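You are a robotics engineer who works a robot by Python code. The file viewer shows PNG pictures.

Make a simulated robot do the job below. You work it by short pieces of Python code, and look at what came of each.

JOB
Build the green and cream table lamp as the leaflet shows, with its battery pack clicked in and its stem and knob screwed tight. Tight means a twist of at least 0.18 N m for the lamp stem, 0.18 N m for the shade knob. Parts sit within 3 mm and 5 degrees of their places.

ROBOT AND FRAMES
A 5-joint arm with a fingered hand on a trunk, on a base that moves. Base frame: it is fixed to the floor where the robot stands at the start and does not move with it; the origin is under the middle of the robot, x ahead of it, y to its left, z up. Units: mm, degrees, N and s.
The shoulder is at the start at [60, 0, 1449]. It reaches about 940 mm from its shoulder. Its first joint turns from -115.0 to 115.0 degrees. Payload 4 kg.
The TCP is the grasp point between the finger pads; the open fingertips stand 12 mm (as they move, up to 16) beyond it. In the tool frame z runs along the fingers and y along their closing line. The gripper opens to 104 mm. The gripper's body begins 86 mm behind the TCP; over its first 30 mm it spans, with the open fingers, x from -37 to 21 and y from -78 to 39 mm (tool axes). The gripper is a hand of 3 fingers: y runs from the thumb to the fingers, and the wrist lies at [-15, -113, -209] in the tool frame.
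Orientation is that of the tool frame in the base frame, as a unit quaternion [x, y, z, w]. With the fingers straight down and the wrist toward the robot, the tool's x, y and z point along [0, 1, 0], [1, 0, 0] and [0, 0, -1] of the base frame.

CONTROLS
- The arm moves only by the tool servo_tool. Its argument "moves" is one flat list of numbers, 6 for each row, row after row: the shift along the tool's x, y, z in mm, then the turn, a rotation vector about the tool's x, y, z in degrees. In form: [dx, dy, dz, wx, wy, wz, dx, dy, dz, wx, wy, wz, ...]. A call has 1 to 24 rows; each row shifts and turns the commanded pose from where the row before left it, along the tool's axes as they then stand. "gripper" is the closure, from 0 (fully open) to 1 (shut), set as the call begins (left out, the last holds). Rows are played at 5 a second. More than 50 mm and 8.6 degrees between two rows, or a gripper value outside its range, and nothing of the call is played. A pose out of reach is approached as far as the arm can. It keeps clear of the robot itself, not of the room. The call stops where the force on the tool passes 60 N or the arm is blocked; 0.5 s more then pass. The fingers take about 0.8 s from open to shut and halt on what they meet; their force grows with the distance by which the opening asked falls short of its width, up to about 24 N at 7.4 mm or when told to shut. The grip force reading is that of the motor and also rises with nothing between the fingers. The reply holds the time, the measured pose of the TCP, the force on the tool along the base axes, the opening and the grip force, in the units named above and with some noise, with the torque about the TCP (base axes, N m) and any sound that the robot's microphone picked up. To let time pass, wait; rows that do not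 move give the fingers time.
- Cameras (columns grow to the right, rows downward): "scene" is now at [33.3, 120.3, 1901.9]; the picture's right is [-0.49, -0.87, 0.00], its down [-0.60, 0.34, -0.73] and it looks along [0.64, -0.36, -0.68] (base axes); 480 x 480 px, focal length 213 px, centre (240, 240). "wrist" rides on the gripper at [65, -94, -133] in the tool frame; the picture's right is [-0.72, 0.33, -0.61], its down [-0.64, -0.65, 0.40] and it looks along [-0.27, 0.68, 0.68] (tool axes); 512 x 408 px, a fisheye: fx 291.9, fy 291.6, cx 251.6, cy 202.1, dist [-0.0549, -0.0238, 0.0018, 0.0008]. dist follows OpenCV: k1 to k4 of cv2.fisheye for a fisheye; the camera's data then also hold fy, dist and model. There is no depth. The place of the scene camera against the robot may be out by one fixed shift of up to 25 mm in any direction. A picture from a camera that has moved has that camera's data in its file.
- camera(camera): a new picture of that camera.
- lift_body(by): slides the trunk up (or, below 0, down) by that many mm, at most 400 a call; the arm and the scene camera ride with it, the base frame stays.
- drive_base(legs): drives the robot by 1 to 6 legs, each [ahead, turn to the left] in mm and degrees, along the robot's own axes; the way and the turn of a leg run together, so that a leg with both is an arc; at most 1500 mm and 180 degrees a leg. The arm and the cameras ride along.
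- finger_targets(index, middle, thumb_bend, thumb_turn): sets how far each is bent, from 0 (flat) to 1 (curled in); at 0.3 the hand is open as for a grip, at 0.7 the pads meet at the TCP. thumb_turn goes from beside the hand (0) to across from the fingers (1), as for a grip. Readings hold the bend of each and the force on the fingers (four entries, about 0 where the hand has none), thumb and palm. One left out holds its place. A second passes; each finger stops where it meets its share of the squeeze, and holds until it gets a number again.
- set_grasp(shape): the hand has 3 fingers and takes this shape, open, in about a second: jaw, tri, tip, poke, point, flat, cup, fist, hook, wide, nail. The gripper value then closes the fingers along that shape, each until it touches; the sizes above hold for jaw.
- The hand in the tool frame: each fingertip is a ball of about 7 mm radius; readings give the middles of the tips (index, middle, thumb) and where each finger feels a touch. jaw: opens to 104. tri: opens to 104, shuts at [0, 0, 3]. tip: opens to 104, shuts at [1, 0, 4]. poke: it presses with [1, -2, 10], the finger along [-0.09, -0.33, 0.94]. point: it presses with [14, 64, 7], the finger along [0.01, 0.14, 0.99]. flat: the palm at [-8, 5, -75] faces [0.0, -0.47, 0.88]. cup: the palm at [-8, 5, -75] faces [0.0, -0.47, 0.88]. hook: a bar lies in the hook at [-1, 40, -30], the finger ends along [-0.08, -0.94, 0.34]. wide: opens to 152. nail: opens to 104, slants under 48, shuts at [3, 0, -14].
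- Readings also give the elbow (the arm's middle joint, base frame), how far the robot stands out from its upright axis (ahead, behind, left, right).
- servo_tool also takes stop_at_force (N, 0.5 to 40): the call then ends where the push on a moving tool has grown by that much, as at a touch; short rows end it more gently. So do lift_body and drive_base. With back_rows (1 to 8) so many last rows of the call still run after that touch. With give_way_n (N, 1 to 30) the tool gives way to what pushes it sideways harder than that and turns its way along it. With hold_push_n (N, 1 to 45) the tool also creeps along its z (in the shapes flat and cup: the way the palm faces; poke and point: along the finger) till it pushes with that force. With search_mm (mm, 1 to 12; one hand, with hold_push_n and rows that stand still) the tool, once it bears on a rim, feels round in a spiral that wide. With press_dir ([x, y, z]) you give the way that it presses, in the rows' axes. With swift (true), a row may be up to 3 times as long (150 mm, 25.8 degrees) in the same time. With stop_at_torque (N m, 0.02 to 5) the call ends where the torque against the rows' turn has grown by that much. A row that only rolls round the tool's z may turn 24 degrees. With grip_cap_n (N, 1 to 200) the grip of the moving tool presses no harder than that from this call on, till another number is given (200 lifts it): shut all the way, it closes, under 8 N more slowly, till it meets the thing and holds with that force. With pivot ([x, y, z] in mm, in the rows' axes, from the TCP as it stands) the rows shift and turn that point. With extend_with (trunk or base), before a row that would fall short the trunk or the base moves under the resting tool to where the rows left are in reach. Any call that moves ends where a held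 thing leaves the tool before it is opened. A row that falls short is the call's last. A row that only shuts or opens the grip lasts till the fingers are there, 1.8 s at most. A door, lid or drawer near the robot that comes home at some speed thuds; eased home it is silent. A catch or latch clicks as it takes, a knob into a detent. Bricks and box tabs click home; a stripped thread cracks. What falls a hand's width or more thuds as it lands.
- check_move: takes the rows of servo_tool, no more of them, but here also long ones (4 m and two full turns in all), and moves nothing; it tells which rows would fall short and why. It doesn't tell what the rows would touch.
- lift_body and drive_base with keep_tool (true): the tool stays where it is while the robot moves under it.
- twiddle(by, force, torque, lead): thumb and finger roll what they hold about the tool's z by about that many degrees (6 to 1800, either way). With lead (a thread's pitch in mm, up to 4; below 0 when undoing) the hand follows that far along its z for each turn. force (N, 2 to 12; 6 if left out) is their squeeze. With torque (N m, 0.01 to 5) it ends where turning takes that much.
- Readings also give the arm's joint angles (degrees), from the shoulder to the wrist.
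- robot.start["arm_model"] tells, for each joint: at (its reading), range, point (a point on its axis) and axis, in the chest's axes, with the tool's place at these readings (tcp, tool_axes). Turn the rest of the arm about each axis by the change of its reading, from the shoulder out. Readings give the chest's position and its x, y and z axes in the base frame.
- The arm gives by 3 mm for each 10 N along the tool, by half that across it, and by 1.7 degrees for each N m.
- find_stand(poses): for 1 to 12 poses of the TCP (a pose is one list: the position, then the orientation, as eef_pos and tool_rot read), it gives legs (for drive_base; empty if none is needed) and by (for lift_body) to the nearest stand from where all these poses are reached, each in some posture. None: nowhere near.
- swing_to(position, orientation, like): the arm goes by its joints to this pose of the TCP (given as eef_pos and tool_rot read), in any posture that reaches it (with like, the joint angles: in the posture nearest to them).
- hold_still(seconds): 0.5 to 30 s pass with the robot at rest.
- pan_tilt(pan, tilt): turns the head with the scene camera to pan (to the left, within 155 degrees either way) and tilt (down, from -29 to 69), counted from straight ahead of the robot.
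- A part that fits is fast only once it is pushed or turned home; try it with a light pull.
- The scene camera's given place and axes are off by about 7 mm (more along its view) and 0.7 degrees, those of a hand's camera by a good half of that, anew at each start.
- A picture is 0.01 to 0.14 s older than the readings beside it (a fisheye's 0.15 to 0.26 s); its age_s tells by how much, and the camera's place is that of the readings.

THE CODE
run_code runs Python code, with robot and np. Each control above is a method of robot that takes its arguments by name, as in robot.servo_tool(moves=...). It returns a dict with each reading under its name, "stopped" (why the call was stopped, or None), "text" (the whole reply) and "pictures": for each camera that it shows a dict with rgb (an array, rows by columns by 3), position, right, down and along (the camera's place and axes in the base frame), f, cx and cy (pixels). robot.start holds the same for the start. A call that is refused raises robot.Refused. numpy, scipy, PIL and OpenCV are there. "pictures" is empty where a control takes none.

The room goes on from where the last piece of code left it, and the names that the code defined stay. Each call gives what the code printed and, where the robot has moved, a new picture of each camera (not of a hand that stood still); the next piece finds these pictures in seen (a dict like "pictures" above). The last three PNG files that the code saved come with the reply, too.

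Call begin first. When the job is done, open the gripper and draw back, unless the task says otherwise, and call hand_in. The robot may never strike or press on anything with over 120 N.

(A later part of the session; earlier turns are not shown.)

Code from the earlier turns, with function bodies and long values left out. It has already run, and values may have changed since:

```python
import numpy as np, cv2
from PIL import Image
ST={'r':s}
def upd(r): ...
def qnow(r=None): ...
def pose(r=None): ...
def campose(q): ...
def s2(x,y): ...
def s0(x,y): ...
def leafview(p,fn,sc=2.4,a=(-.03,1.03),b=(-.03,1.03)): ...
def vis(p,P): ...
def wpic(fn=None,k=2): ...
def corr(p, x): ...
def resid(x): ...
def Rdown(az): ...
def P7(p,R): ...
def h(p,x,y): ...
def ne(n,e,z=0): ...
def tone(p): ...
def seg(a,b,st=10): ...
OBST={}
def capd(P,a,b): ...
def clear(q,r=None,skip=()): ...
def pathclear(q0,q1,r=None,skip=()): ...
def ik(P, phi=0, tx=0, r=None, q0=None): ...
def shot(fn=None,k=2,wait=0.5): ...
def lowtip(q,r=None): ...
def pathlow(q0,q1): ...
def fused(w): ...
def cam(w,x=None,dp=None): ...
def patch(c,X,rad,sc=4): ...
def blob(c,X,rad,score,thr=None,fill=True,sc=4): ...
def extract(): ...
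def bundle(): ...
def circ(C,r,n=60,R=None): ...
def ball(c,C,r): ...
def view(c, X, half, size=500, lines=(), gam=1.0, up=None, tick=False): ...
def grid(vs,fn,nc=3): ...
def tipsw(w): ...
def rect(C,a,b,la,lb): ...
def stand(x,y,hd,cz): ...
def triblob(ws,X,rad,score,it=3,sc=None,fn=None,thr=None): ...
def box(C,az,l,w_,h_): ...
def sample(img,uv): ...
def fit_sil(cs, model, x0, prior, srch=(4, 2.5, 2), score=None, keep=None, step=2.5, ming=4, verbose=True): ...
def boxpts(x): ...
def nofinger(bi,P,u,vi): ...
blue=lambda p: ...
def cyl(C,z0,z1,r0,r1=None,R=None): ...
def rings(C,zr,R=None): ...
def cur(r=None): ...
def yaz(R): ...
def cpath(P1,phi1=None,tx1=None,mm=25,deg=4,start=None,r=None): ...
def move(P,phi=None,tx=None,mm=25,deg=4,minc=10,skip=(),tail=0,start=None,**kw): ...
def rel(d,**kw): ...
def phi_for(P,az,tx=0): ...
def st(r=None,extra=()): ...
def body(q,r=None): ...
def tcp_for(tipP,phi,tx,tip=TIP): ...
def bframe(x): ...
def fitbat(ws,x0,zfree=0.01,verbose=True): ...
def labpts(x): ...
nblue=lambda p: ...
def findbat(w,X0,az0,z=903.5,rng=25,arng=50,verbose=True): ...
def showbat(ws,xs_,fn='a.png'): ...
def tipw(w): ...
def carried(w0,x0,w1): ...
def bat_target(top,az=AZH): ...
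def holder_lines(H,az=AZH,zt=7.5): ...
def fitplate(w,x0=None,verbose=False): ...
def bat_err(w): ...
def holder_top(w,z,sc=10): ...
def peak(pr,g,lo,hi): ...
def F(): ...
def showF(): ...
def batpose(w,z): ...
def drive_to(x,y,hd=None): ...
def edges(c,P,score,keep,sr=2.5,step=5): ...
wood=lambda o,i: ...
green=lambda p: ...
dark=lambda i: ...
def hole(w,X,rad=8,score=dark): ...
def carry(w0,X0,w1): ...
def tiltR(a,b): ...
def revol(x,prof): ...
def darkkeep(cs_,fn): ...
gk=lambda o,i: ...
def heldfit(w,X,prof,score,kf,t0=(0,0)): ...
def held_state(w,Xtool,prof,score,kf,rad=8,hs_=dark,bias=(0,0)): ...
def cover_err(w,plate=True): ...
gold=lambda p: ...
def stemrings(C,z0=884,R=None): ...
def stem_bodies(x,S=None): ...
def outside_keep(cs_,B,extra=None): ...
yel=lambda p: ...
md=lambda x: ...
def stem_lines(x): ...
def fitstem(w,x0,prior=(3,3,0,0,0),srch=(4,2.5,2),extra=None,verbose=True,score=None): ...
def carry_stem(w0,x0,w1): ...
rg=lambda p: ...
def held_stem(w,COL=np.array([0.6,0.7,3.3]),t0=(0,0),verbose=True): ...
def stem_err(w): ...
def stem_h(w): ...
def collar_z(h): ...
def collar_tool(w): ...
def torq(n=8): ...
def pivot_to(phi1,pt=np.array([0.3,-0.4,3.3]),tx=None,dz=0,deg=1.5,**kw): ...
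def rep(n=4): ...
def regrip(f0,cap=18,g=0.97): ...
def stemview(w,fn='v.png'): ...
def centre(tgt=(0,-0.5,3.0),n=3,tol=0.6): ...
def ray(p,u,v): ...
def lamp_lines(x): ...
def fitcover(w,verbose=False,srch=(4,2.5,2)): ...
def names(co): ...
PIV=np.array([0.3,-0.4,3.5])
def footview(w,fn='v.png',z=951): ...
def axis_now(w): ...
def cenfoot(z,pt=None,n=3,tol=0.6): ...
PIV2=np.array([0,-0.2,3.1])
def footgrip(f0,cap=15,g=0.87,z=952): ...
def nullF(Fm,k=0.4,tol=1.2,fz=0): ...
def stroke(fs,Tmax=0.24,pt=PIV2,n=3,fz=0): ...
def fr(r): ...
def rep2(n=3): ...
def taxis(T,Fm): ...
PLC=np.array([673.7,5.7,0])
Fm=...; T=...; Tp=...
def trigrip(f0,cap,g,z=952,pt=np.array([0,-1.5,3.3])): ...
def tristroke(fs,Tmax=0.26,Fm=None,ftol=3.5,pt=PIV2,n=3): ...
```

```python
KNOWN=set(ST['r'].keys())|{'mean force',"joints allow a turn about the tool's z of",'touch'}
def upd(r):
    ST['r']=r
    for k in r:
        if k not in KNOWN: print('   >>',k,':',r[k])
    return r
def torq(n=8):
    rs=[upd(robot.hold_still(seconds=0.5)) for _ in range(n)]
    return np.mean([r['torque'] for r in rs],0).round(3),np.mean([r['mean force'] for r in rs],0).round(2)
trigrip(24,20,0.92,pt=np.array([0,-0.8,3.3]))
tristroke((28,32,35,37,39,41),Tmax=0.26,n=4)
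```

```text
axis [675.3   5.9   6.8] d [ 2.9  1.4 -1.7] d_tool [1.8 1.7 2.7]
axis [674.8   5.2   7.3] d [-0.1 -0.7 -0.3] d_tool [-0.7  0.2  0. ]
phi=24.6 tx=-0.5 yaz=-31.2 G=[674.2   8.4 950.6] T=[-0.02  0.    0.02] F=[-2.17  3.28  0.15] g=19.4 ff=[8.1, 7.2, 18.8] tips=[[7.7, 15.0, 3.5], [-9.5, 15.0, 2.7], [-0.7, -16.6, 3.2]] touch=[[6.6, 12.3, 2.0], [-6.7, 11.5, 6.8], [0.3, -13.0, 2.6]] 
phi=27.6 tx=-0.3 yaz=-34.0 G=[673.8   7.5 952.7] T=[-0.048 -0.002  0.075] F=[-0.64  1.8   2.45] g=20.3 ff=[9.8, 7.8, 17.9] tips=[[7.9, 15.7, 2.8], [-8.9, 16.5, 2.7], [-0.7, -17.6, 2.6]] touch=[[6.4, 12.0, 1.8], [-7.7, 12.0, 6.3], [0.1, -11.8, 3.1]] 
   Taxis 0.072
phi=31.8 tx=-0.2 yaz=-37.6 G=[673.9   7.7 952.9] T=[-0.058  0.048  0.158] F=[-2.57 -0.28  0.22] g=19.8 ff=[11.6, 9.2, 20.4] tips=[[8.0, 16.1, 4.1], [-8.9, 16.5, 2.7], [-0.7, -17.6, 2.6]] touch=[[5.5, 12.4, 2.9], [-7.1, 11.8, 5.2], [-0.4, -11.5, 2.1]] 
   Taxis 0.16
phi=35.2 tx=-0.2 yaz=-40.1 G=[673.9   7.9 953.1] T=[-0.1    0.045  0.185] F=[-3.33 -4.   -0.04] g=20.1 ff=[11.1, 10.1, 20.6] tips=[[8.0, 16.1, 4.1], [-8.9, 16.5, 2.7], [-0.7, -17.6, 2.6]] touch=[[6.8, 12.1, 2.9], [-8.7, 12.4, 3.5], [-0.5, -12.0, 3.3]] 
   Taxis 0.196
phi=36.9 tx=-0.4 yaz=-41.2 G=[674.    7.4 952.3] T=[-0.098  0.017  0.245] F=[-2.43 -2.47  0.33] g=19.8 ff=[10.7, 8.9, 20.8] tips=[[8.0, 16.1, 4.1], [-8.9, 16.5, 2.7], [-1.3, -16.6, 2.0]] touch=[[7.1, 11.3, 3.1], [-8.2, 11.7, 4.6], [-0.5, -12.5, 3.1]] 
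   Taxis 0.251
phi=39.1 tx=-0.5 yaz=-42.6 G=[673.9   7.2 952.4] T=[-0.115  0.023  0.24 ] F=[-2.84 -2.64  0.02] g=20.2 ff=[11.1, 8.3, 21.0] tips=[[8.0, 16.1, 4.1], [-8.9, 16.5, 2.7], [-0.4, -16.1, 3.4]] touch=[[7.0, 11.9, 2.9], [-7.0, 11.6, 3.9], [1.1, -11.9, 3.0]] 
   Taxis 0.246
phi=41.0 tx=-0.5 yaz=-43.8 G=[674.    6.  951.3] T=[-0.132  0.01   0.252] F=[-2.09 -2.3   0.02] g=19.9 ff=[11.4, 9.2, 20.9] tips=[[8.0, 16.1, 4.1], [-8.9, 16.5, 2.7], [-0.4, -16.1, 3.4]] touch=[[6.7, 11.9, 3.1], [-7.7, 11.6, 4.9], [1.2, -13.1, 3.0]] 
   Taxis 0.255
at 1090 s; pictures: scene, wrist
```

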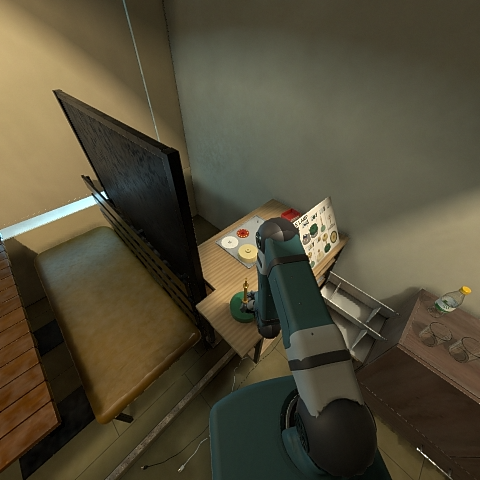

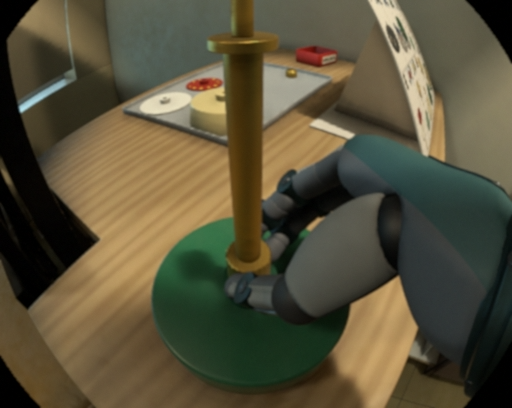

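```python
upd(robot.servo_tool(moves=[0]*6,gripper=0.83)); upd(robot.servo_tool(moves=[0]*6,gripper=0.55)); rep2(2)
pivot_to(30,pt=PIV2,deg=2); w=shot(); y=axis_now(w); PLC=np.r_[y[:2],0]; print(y)
move(tcp_for(PLC+[0,0,1160],30,0,PIV),30,0,mm=10,stop_at_force=3,tail=1); st()
move(PLC+[0,0,1200],0,0,tail=1); w=shot('w.png'); print(fitcover(w),stem_h(w)); st()
```

```text
phi=41.1 tx=-0.4 yaz=-44.1 G=[674.    4.6 951.9] T=[-0.005  0.015  0.   ] F=[ 0.14  0.12 -0.09] g=0.0 ff=[0.0, 0.0, 0.1] tips=[[9.5, 31.7, 4.3], [-9.2, 30.9, 3.9], [-0.1, -31.0, 2.4]] touch=None 
[674.986   5.901   6.891]
t=1104.1 P=[ 674.8    5.8 1161.3] phi=30.3 tx=-0.2 yaz=-36.3 F=[-0.2, -0.3, 0.5] T=[0.0, -0.04, -0.03] w=46.5 g=0.1 ff=[0.0, 0.0, 0.1, 0.1, 0.1, 0.1] tips=[[9.5, 31.7, 4.3], [-9.2, 30.9, 3.9], [-0.1, -31.0, 2.4]] stop=None
[672.878   7.194   0.   ] (np.float64(939.46), np.float64(-0.55), np.float64(12.38))
t=1107.8 P=[ 675.3    7.  1200.3] phi=0.2 tx=0.3 yaz=0.0 F=[-0.33, 0.11, -0.01] T=[0.01, 0.02, 0.01] w=46.5 g=0.1 ff=[0.1, 0.1, 0.1, 0.1, 0.0, 0.0] tips=[[9.5, 31.7, 4.3], [-9.2, 30.9, 3.9], [-0.1, -31.0, 2.4]] stop=None
at 1108 s; pictures: scene, wrist, w.png
```

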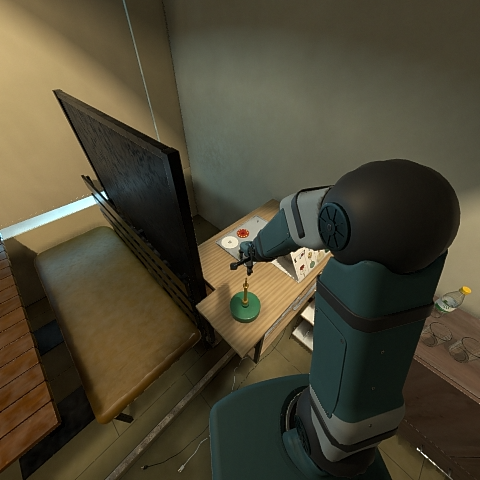

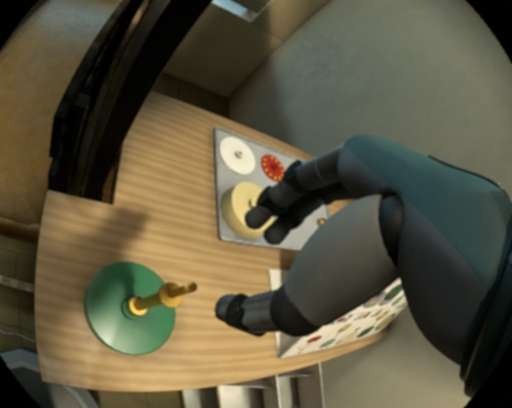

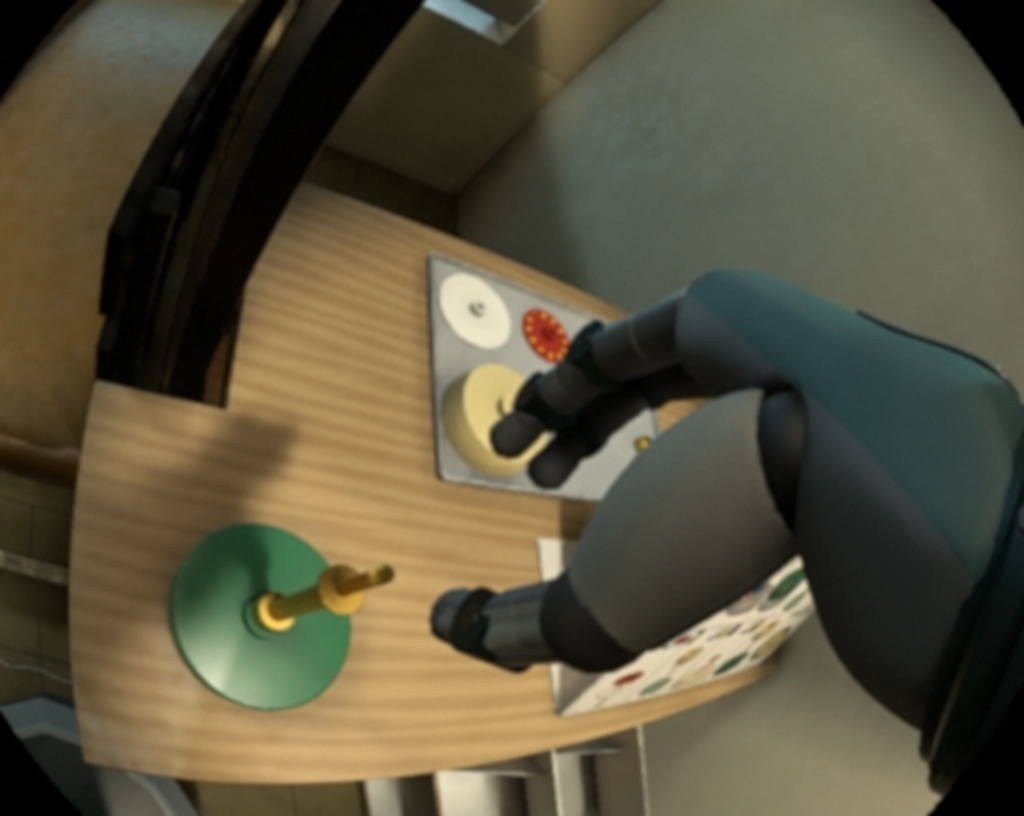

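```python
PLC=np.array([674.0,6.3,0])
print({k:np.shape(v) for k,v in OBST.items()})
def set_lamp(shade=False):
    pts=[cyl(PLC,z,z+1,12) for z in np.arange(940,1126,12)]+[cyl(PLC,900,922,69)]
    if shade: pts+=[cyl(PLC,1075,1112,60),cyl(PLC,1125,1140,13)]
    OBST['lamp']=np.concatenate(pts)[::3]
set_lamp()
print(clear(qnow()),drive_to(432,-21))
r=upd(robot.drive_base(legs=drive_to(432,-21))); st(); print(r['robot x, y, heading'],r['chest position'],clear(qnow()))
```

```text
{'leaflet': (1240, 3), 'partition': (945, 3)}
(83.4, 'lamp', 'th') [[273.1171909638791, 0]]
t=1109.8 P=[ 940.5  -10.5 1201.1] phi=0.2 tx=0.3 yaz=0.0 F=[-0.1, -0.3, 0.0] T=[-0.01, -0.03, -0.03] w=46.5 g=0.0 ff=[0.0, 0.0, 0.1, 0.0, 0.0, 0.0] tips=[[9.5, 31.7, 4.3], [-9.2, 30.9, 3.9], [-0.1, -31.0, 2.4]] stop=None
[427.7, -23.3, -3.8] [425.1, -22.4, 1364.0] (75.3, 'partition', 'cam')
at 1110 s; pictures: scene, wrist
```

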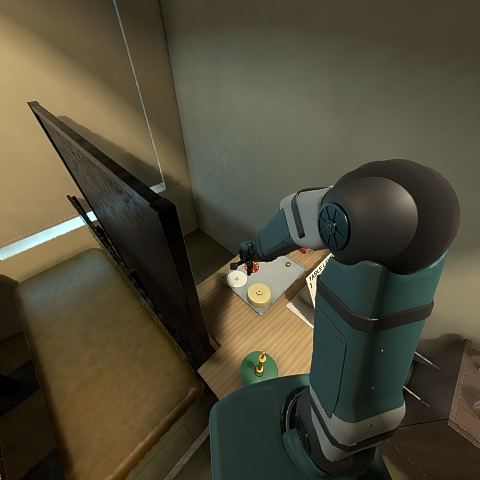

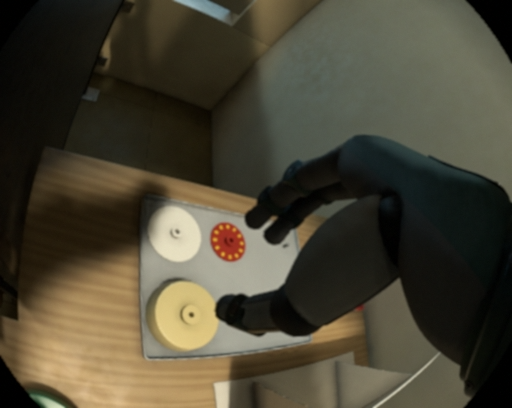

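```python
ST['open']=35
move([1090,-30,1050],0,0,tail=1)
ws_=[]
for P,f in (([1120,-30,945],0),([1085,-25,935],12),([1106.5,-13,925],0)):
    move(P,f,0,tail=1); ws_.append(shot())
Image.fromarray(ws_[-1]['rgb']).resize((1024,816),Image.BICUBIC).save('w.png')
Cw=np.array([1106.5,-13,0])
vs=[view(cam(w),Cw+[0,0,891],22,450,rings(Cw,[(887.5,9),(896,9),(896,3.8)]),gam=1.0) for w in ws_]
grid([v['rgb'] for v in vs]+vs,'v.png',3); st()
```

```text
t=1118.5 P=[1107.4  -12.8  924.3] phi=0.2 tx=0.0 yaz=-0.5 F=[0.03, 0.06, -0.01] T=[0.04, -0.01, 0.0] w=46.5 g=0.0 ff=[0.0, 0.0, 0.0, 0.1, 0.1, 0.0] tips=[[9.5, 31.7, 4.3], [-9.2, 30.9, 3.9], [-0.1, -31.0, 2.4]] stop=None
at 1119 s; pictures: scene, wrist, w.png, v.png
```

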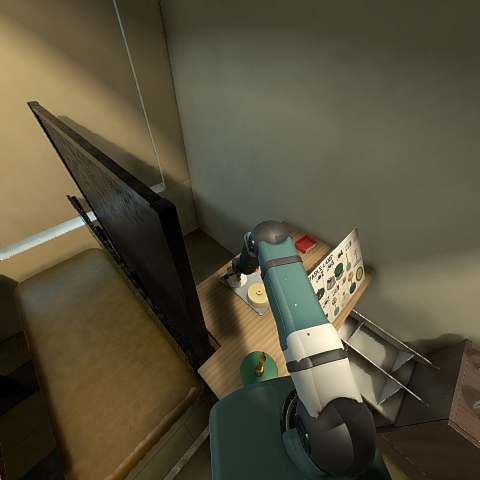

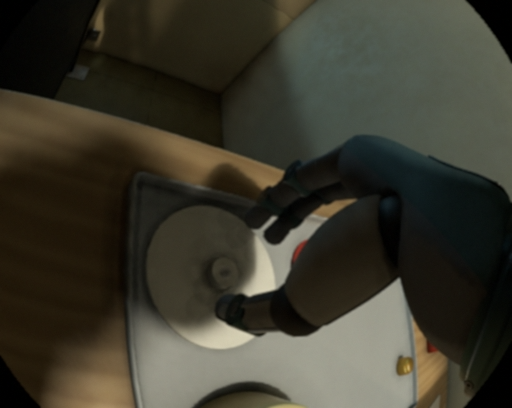

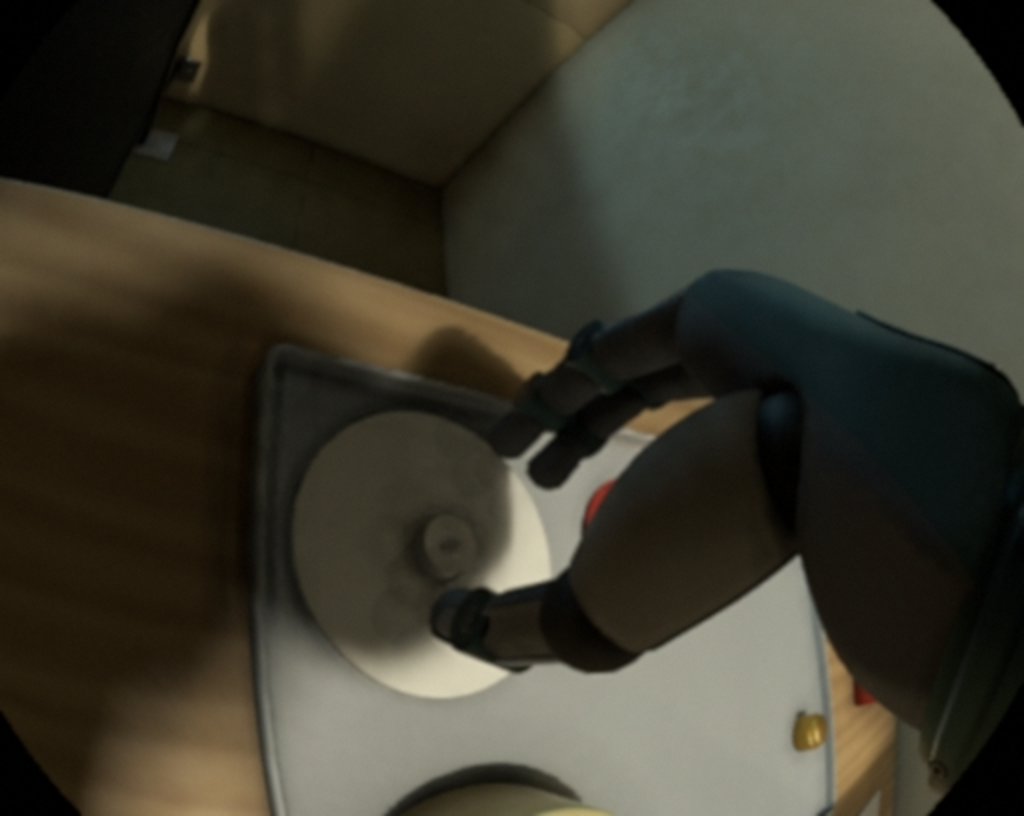

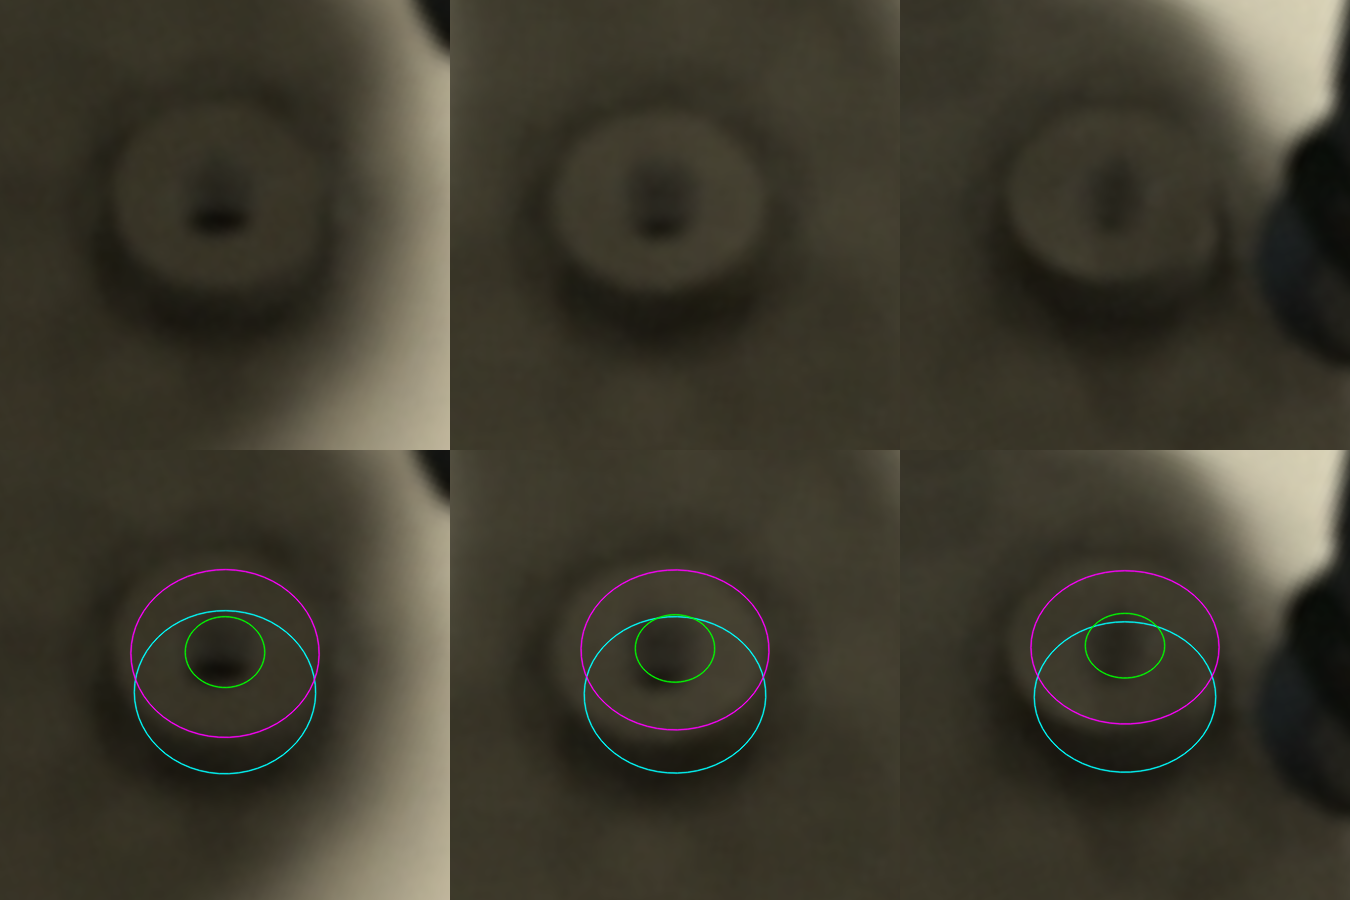

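```python
cs_=[cam(w) for w in ws_]
xx=fit_sil(cs_,lambda x:[cyl([x[0],x[1],0],884.5,x[2],x[3])],[1107,-12.3,887.5,51],[2,2,1,1],score=lambda p:200*(p[...,0]-p[...,2])/(p.sum(-1)/3+10),ming=2)
vs=[view(c,np.r_[xx[:2],887],60,450,rings(np.r_[xx[:2],0],[(xx[2],xx[3]),(896,10),(896,3.8)]),gam=.6) for c in cs_]; grid(vs,'v.png',3)
Cw=np.r_[xx[:2],0]
upd(robot.servo_tool(moves=[0]*6,gripper=0.68)); 
GPT=np.array([0,-1,3.5])
move(tcp_for(Cw+[0,0,903],0,0,GPT),0,0,mm=8,tail=1); w=shot(); st()
v=view(cam(w),Cw+[0,0,894],30,600,rings(Cw,[(887.5,10),(896,10),(896,3.8)])+[ball(cam(w),t,7) for t in tipsw(w)],gam=.55); grid([v['rgb'],v],'v2.png',2)
```

```text
fit [1108.7   -13.2   885.25   52.85] sd [0.15 0.11 0.39 0.13] n 362 med 0.47
t=1121.3 P=[1107.7  -13.8  906.1] phi=-0.1 tx=0.0 yaz=-0.0 F=[0.18, 0.1, -0.38] T=[0.01, 0.02, -0.02] w=31.7 g=0.1 ff=[0.0, 0.1, 0.0, 0.0, 0.0, 0.0] tips=[[8.9, 24.0, 4.1], [-8.3, 22.9, 3.4], [0.3, -25.0, 3.1]] stop=None
at 1121 s; pictures: scene, wrist, v.png, v2.png
```

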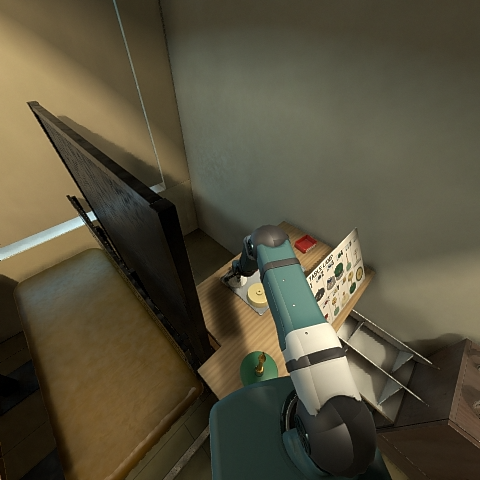

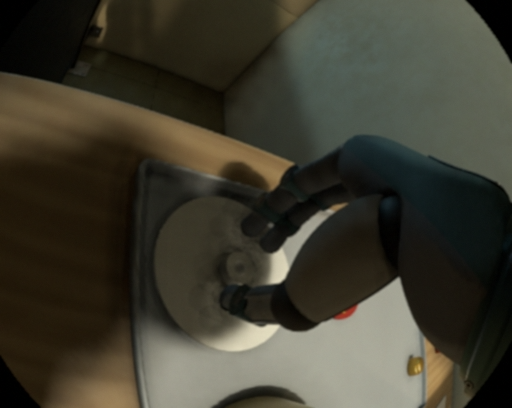

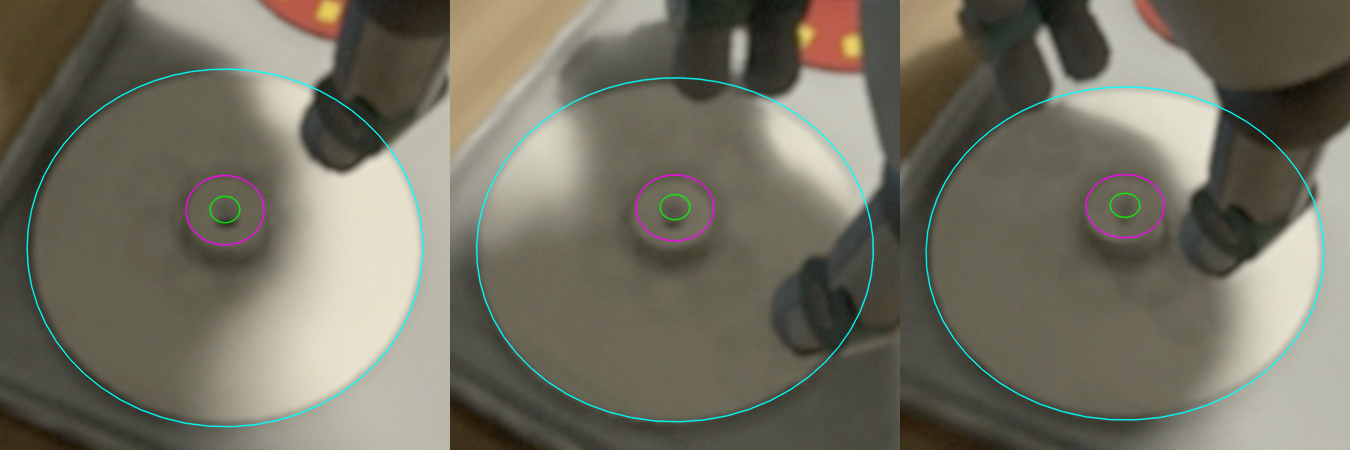

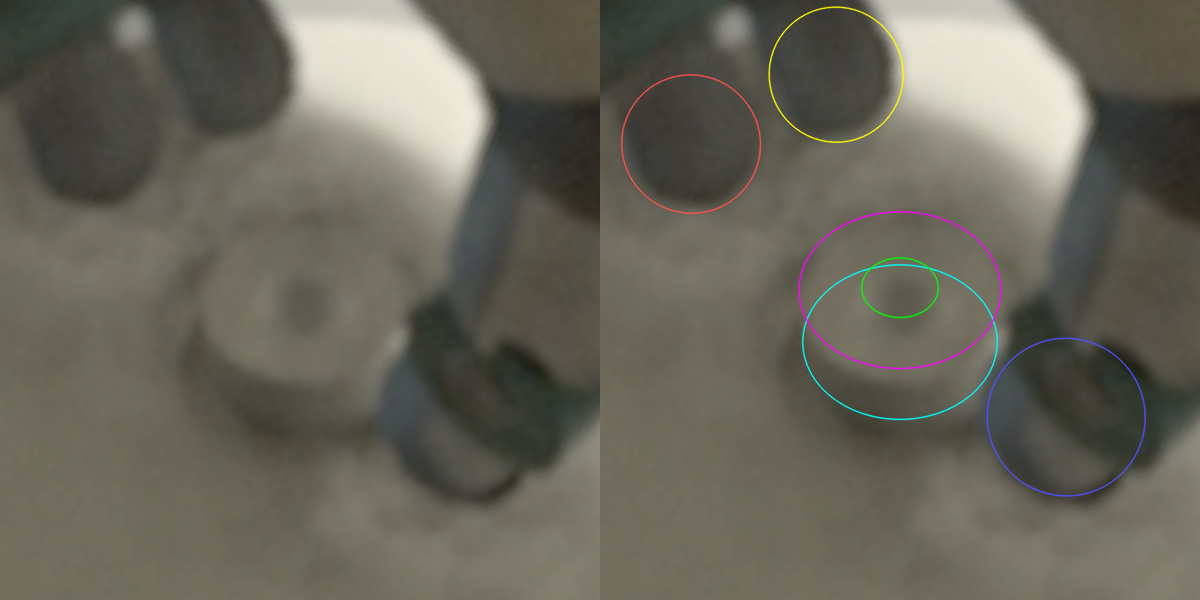

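```python
Cw=np.array([1107.2,-12.7,0])
move(tcp_for(Cw+[0,0,899],0,0,GPT),0,0,mm=3,tail=1); st()
rel([0,0,-8],mm=0.7,stop_at_force=1.6); rep2(2); print(pose()[0])
```

```text
t=1121.9 P=[1108.   -11.8  903.1] phi=0.0 tx=0.1 yaz=0.0 F=[-0.3, 0.4, -0.6] T=[-0.01, 0.0, -0.01] w=31.7 g=0.0 ff=[0.0, 0.0, 0.0, 0.1, 0.0, 0.0] tips=[[8.9, 24.0, 4.1], [-8.3, 22.9, 3.4], [0.3, -25.0, 3.1]] stop=None
   >> stopped in row 8 : the force on the tool changed by as much as was asked; the commanded pose now lies on the row's line, as far along as the tool got
STOPPED stopped in row 8: the force on the tool changed by as much as was asked; the commanded pose now lies on the row's line, as far along as the tool got
phi=-0.1 tx=0.1 yaz=-0.0 G=[1107.9  -13.3  896.6] T=[0.03 0.01 0.02] F=[-0.15  0.09  0.57] g=0.0 ff=[0.1, 0.0, 0.2] tips=[[9.6, 24.0, 2.6], [-8.3, 22.9, 3.4], [0.3, -25.0, 3.1]] touch=None 
[1108.3  -13.6  899.9]
at 1125 s; pictures: scene, wrist
```

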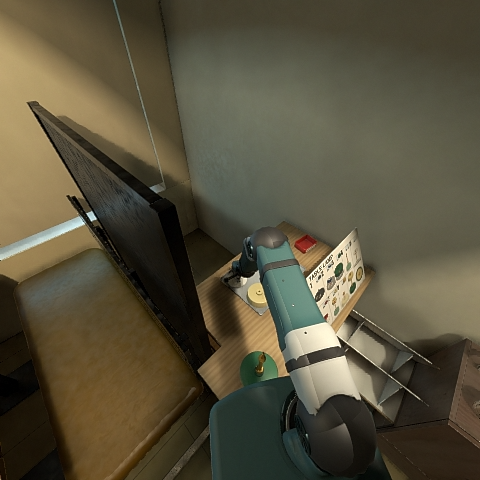

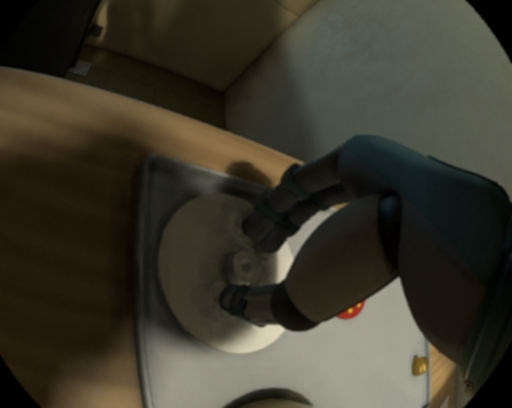

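```python
rel([0,0,-1.0],tail=1); rep2(2); print(pose()[0])
w=shot()
v=view(cam(w),Cw+[0,0,894],30,600,rings(Cw,[(888,10),(896,10),(896,3.8)])+[ball(cam(w),t,7) for t in tipsw(w)],gam=.55); grid([v['rgb'],v],'v2.png',2)
```

```text
phi=0.0 tx=0.0 yaz=0.0 G=[1108.   -12.3  896.4] T=[ 0.035 -0.02   0.025] F=[ 0.12 -0.11  2.93] g=0.1 ff=[2.5, 0.0, 0.4] tips=[[8.0, 23.8, 4.2], [-8.3, 22.9, 3.4], [0.3, -25.0, 3.1]] touch=[[12.6, 24.9, 12.0], None, [3.8, -28.4, 11.8]] 
[1108.4  -12.6  899.7]
at 1127 s; pictures: scene, wrist, v2.png
```

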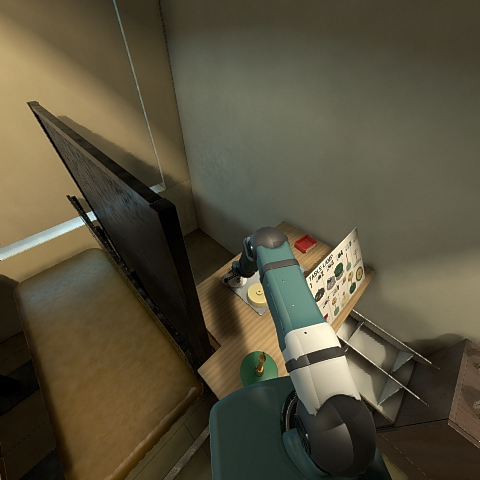

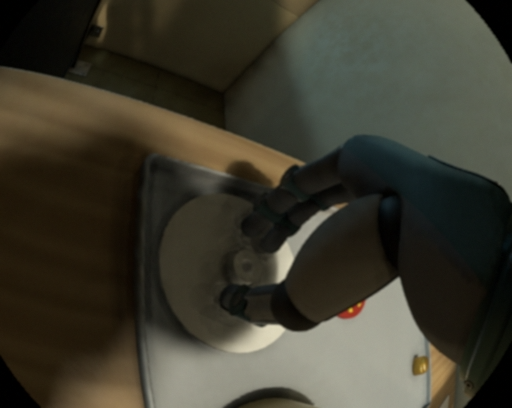

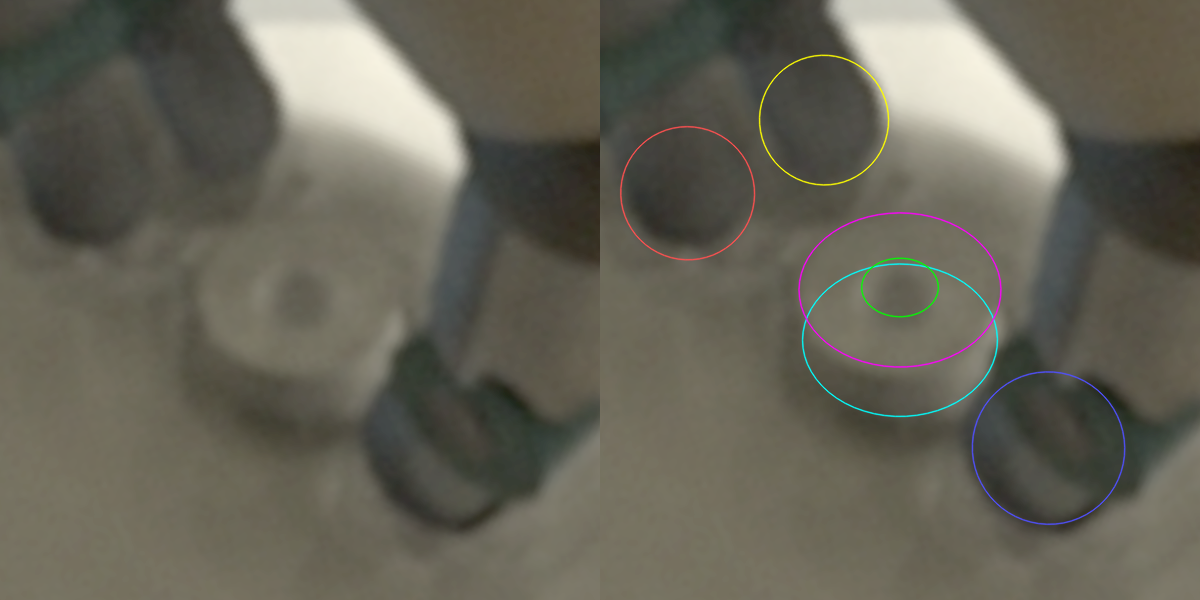

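```python
rel([-0.8,0,1.0],tail=1); rep2(1)
upd(robot.servo_tool(moves=[0]*6,gripper=0.78,grip_cap_n=3)); rep2(1)
upd(robot.servo_tool(moves=[0,0,0.8,0,0,0]+[0]*6)); rep2(1)
upd(robot.servo_tool(moves=[0]*18,gripper=0.9,grip_cap_n=3)); rep2(2); print(ST['r']['width'],pose()[0])
w=shot()
v=view(cam(w),Cw+[0,0,894],30,600,rings(Cw,[(888,10),(896,10),(896,3.8)])+[ball(cam(w),t,7) for t in tipsw(w)],gam=.55); grid([v['rgb'],v],'v2.png',2)
```

```text
phi=0.0 tx=0.1 yaz=0.0 G=[1107.9  -12.1  896.5] T=[0.02 0.01 0.  ] F=[-0.01 -0.06 -0.48] g=0.1 ff=[0.0, 0.0, 0.1] tips=[[8.3, 23.4, 4.1], [-8.3, 22.9, 3.4], [0.3, -25.0, 3.1]] touch=None 
phi=0.0 tx=0.1 yaz=0.0 G=[1107.9  -12.1  896.5] T=[0.   0.01 0.02] F=[-0.07  0.24 -0.02] g=0.1 ff=[0.1, 0.0, 0.2] tips=[[8.1, 18.9, 3.9], [-8.9, 19.2, 3.9], [-0.2, -18.7, 3.4]] touch=None 
phi=-0.0 tx=-0.0 yaz=-0.1 G=[1108.2  -12.6  895.8] T=[ 0.04 -0.05 -0.04] F=[-0.13  0.39  2.18] g=0.1 ff=[2.0, 0.1, 0.7] tips=[[8.7, 18.5, 4.6], [-8.9, 19.2, 3.9], [-0.6, -18.9, 2.4]] touch=[[10.1, 19.4, 12.2], None, [2.5, -19.2, 10.1]] 
phi=-0.1 tx=0.1 yaz=-0.1 G=[1108.1  -13.1  895.3] T=[ 0.02   0.045 -0.01 ] F=[-0.78  0.44  2.96] g=2.3 ff=[2.2, 0.3, 4.4] tips=[[9.3, 12.6, 3.9], [-8.0, 12.6, 4.0], [-0.4, -15.9, 3.1]] touch=[[5.8, 10.2, 6.4], [-5.4, 7.6, 3.7], [1.4, -14.6, 8.0]] 
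13.7 [1108.5  -13.4  898.6]
at 1134 s; pictures: scene, wrist, v2.png
```

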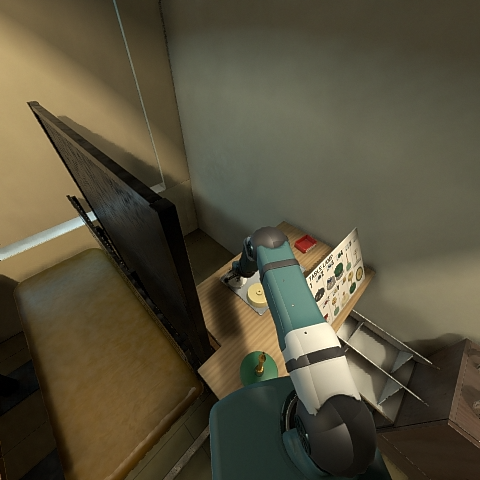

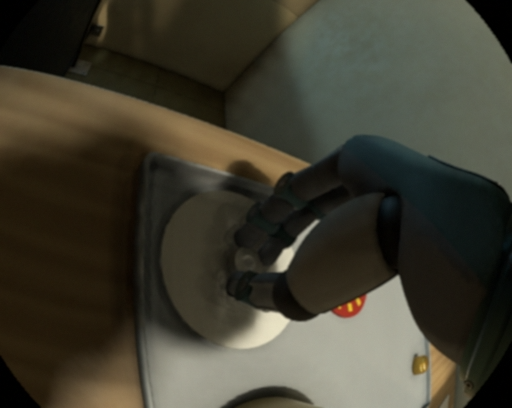

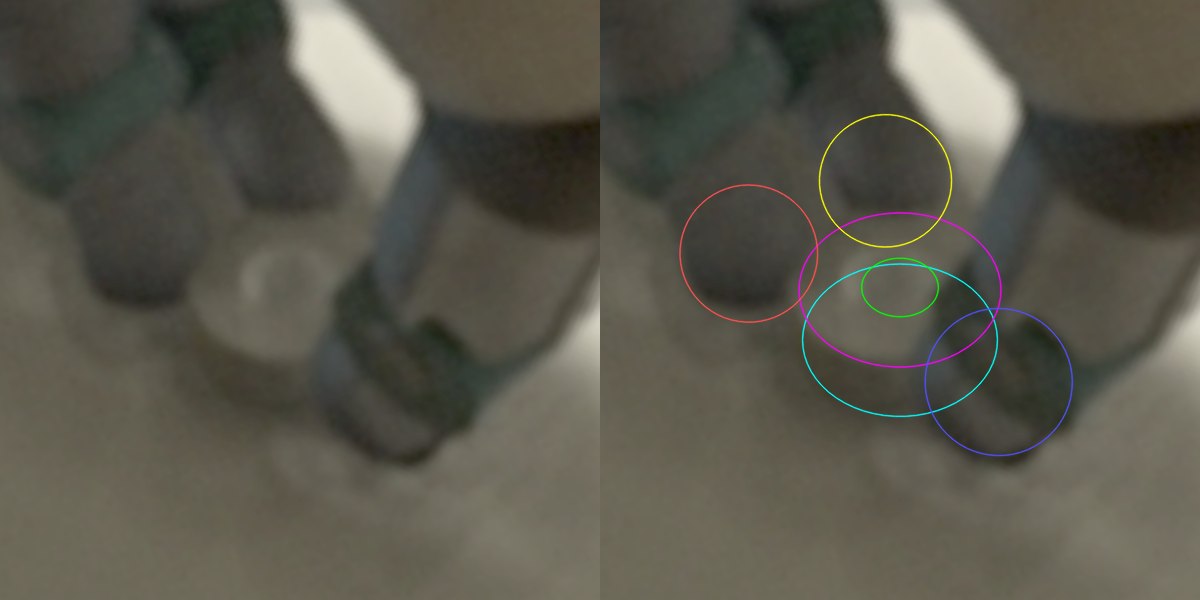

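```python
upd(robot.servo_tool(moves=[0]*18,gripper=0.93,grip_cap_n=6)); rep2(1)
wA=shot()
rel([0,0,4],mm=1,tail=1); rep2(2)
rel([0,0,20],mm=4,tail=1); rep2(2)
w=shot('w.png')
```

```text
phi=-0.0 tx=0.0 yaz=-0.1 G=[1108.3  -13.1  895.4] T=[ 0.05 -0.01 -0.03] F=[-0.79  0.13  2.77] g=5.5 ff=[5.3, 1.5, 6.5] tips=[[9.2, 12.8, 3.9], [-9.4, 12.1, 3.3], [-0.4, -14.7, 3.4]] touch=[[5.8, 10.1, 6.3], [-5.1, 6.1, 3.0], [0.9, -11.1, 3.7]] 
phi=-0.1 tx=0.0 yaz=-0.0 G=[1106.6  -13.   897.8] T=[-0.01 -0.02  0.01] F=[-0.14  0.12 -0.28] g=5.4 ff=[3.8, 1.7, 5.3] tips=[[9.2, 12.8, 3.9], [-8.9, 10.6, 3.0], [1.1, -15.2, 3.0]] touch=[[6.1, 8.9, 4.3], [-5.2, 7.2, 3.1], [1.2, -9.8, 3.6]] 
phi=-0.1 tx=0.0 yaz=-0.0 G=[1108.3  -13.2  920.4] T=[-0.005 -0.01  -0.01 ] F=[ 0.04 -0.09 -0.06] g=4.1 ff=[3.5, 1.3, 4.2] tips=[[9.0, 12.6, 4.4], [-7.9, 11.7, 4.3], [1.8, -15.1, 3.1]] touch=[[6.2, 9.6, 3.9], [-5.2, 7.2, 3.8], [0.9, -10.8, 4.0]]
at 1141 s; pictures: scene, wrist, w.png
```

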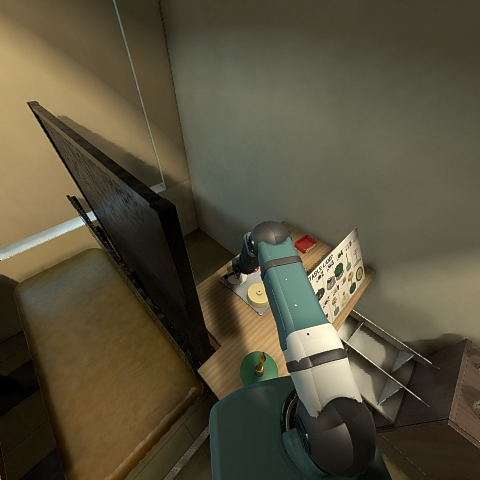

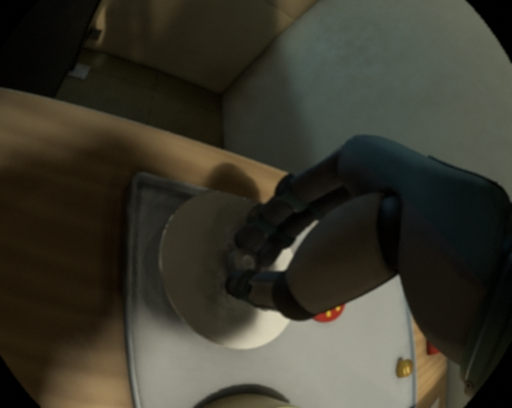

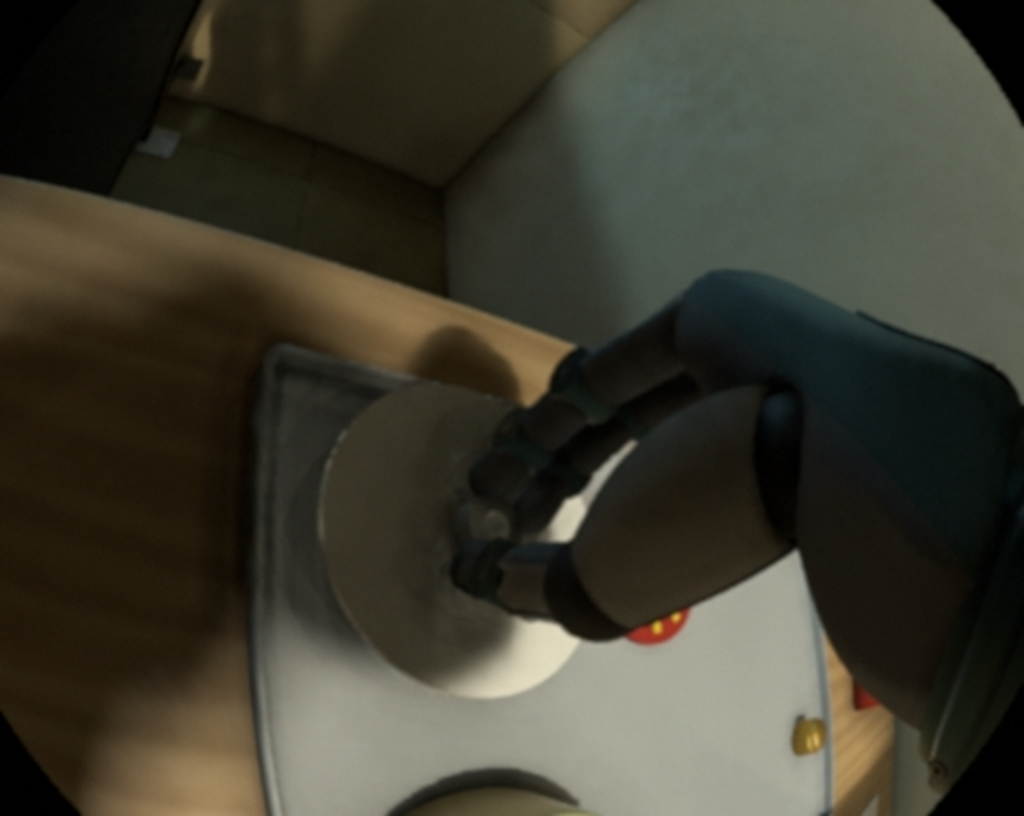

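```python
upd(robot.hold_still(seconds=8)); rep2(1); w2=shot()
p,R=cam(wA)['fp']
def tv(w,half=65,size=500,gam=.55,lines=()):
    c=cam(w); p,R=c['fp']; return view(c,p+R@np.array([0,-1,10]),half,size,lines,gam=gam,up=-R[:,2])
def discl(w,Xt,r,tl=(0,0),hz=8.3):
    p,R=cam(w)['fp']; X=p+R@np.array(Xt); Rr=tiltR(*tl); return [circ(X,10,R=Rr),circ(X,3.8,R=Rr),circ(X-Rr[:,2]*hz,r,R=Rr)]
grid([tv(k,lines=discl(k,(0.3,-0.5,3),51)) for k in (wA,w,w2)],'v.png',3)
```

```text
phi=-0.1 tx=0.0 yaz=-0.0 G=[1108.3  -13.2  920.4] T=[-0.03 -0.02  0.  ] F=[-0.16 -0.32 -0.56] g=4.2 ff=[3.4, 1.2, 3.9] tips=[[9.0, 13.1, 3.6], [-8.2, 11.7, 3.1], [-1.5, -16.3, 3.1]] touch=[[6.6, 8.5, 3.7], [-5.1, 6.6, 2.9], [-0.1, -9.1, 3.9]]
at 1150 s; pictures: scene, wrist, v.png
```

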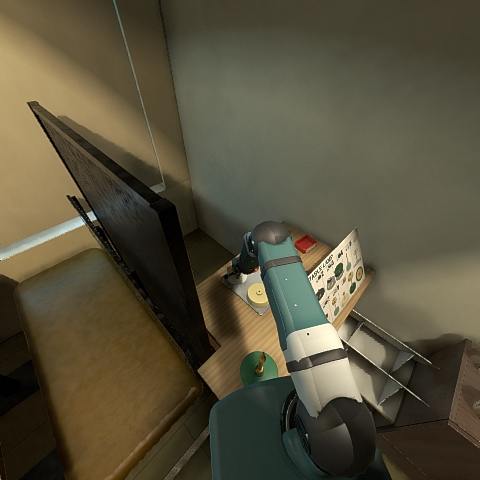

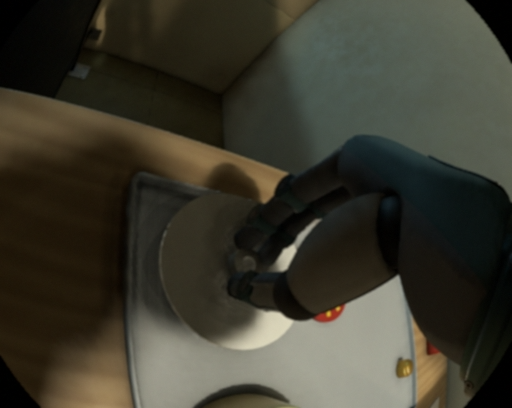

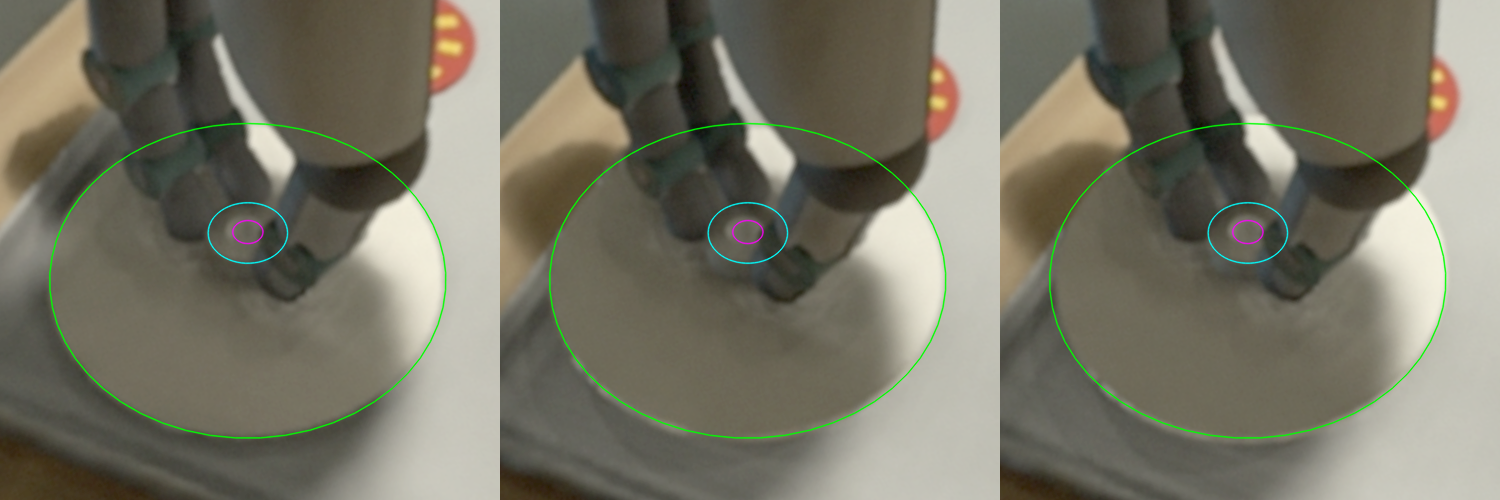

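```python
upd(robot.hold_still(seconds=10)); rep2(1); w3=shot()
wsc=lambda p:200*(p[...,0]-p[...,2])/(p.sum(-1)/3+10)
def discfit(w,Xt,r,hz,th,score=None,kf=None,t0=(0,0),pr=(1.0,1.0,1.0,5,5),verbose=False,ming=3):
    c=cam(w); p,R=c['fp']; X=p+R@np.array(Xt)
    m=lambda x:revol(x,[(-hz,r),(-hz-th,r)])
    def keep(bi,P,u,vi):
        Pt=(P-p)@R; a=np.degrees(np.arctan2(Pt[:,1],Pt[:,0]))
        ok=(a<50)&(a>-175)|(a>178)
        return ok if kf is None else ok&darkkeep([c],kf)(bi,P,u,vi)
    x=fit_sil([c],m,[*X,*t0],pr,srch=(5,3,2),score=score,keep=keep,verbose=verbose,ming=ming)
    return x,R.T@(x[:3]-p)
for k in (wA,w,w2,w3):
    x,xt=discfit(k,(0.3,-0.5,3),51,8.3,3,verbose=True); print(xt.round(1),x[3:].round(1))
grid([tv(k,lines=discl(k,(0.3,-0.5,3),51)) for k in (w,w2,w3)],'v.png',3)
```

```text
phi=-0.1 tx=0.0 yaz=-0.0 G=[1108.3  -13.2  920.4] T=[-0.03  0.03 -0.03] F=[-0.15  0.11 -0.28] g=4.4 ff=[3.9, 1.2, 4.4] tips=[[9.0, 13.1, 3.6], [-8.2, 11.7, 3.1], [1.0, -14.9, 3.1]] touch=[[5.8, 7.7, 4.1], [-4.8, 7.2, 3.2], [0.6, -9.3, 2.0]] 
fit [1109.9   -13.12  894.52    1.16    2.08] sd [0.07 0.05 0.14 0.2  0.25] n 117 med 0.15
[0.  1.1 3.8] [1.2 2.1]
fit [1109.29  -12.24  919.15   -0.97    3.03] sd [0.08 0.06 0.21 0.2  0.44] n 107 med 0.18
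[0.6 1.  4.8] [-1.  3.]
fit [1109.04  -12.77  919.35   -5.09    0.61] sd [0.09 0.06 0.16 0.27 0.38] n 110 med 0.18
[0.1 0.8 4.6] [-5.1  0.6]
fit [1109.07  -12.56  919.69   -3.91    2.59] sd [0.08 0.06 0.18 0.26 0.39] n 108 med 0.2
[0.3 0.8 4.2] [-3.9  2.6]
at 1161 s; pictures: scene, wrist, v.png
```

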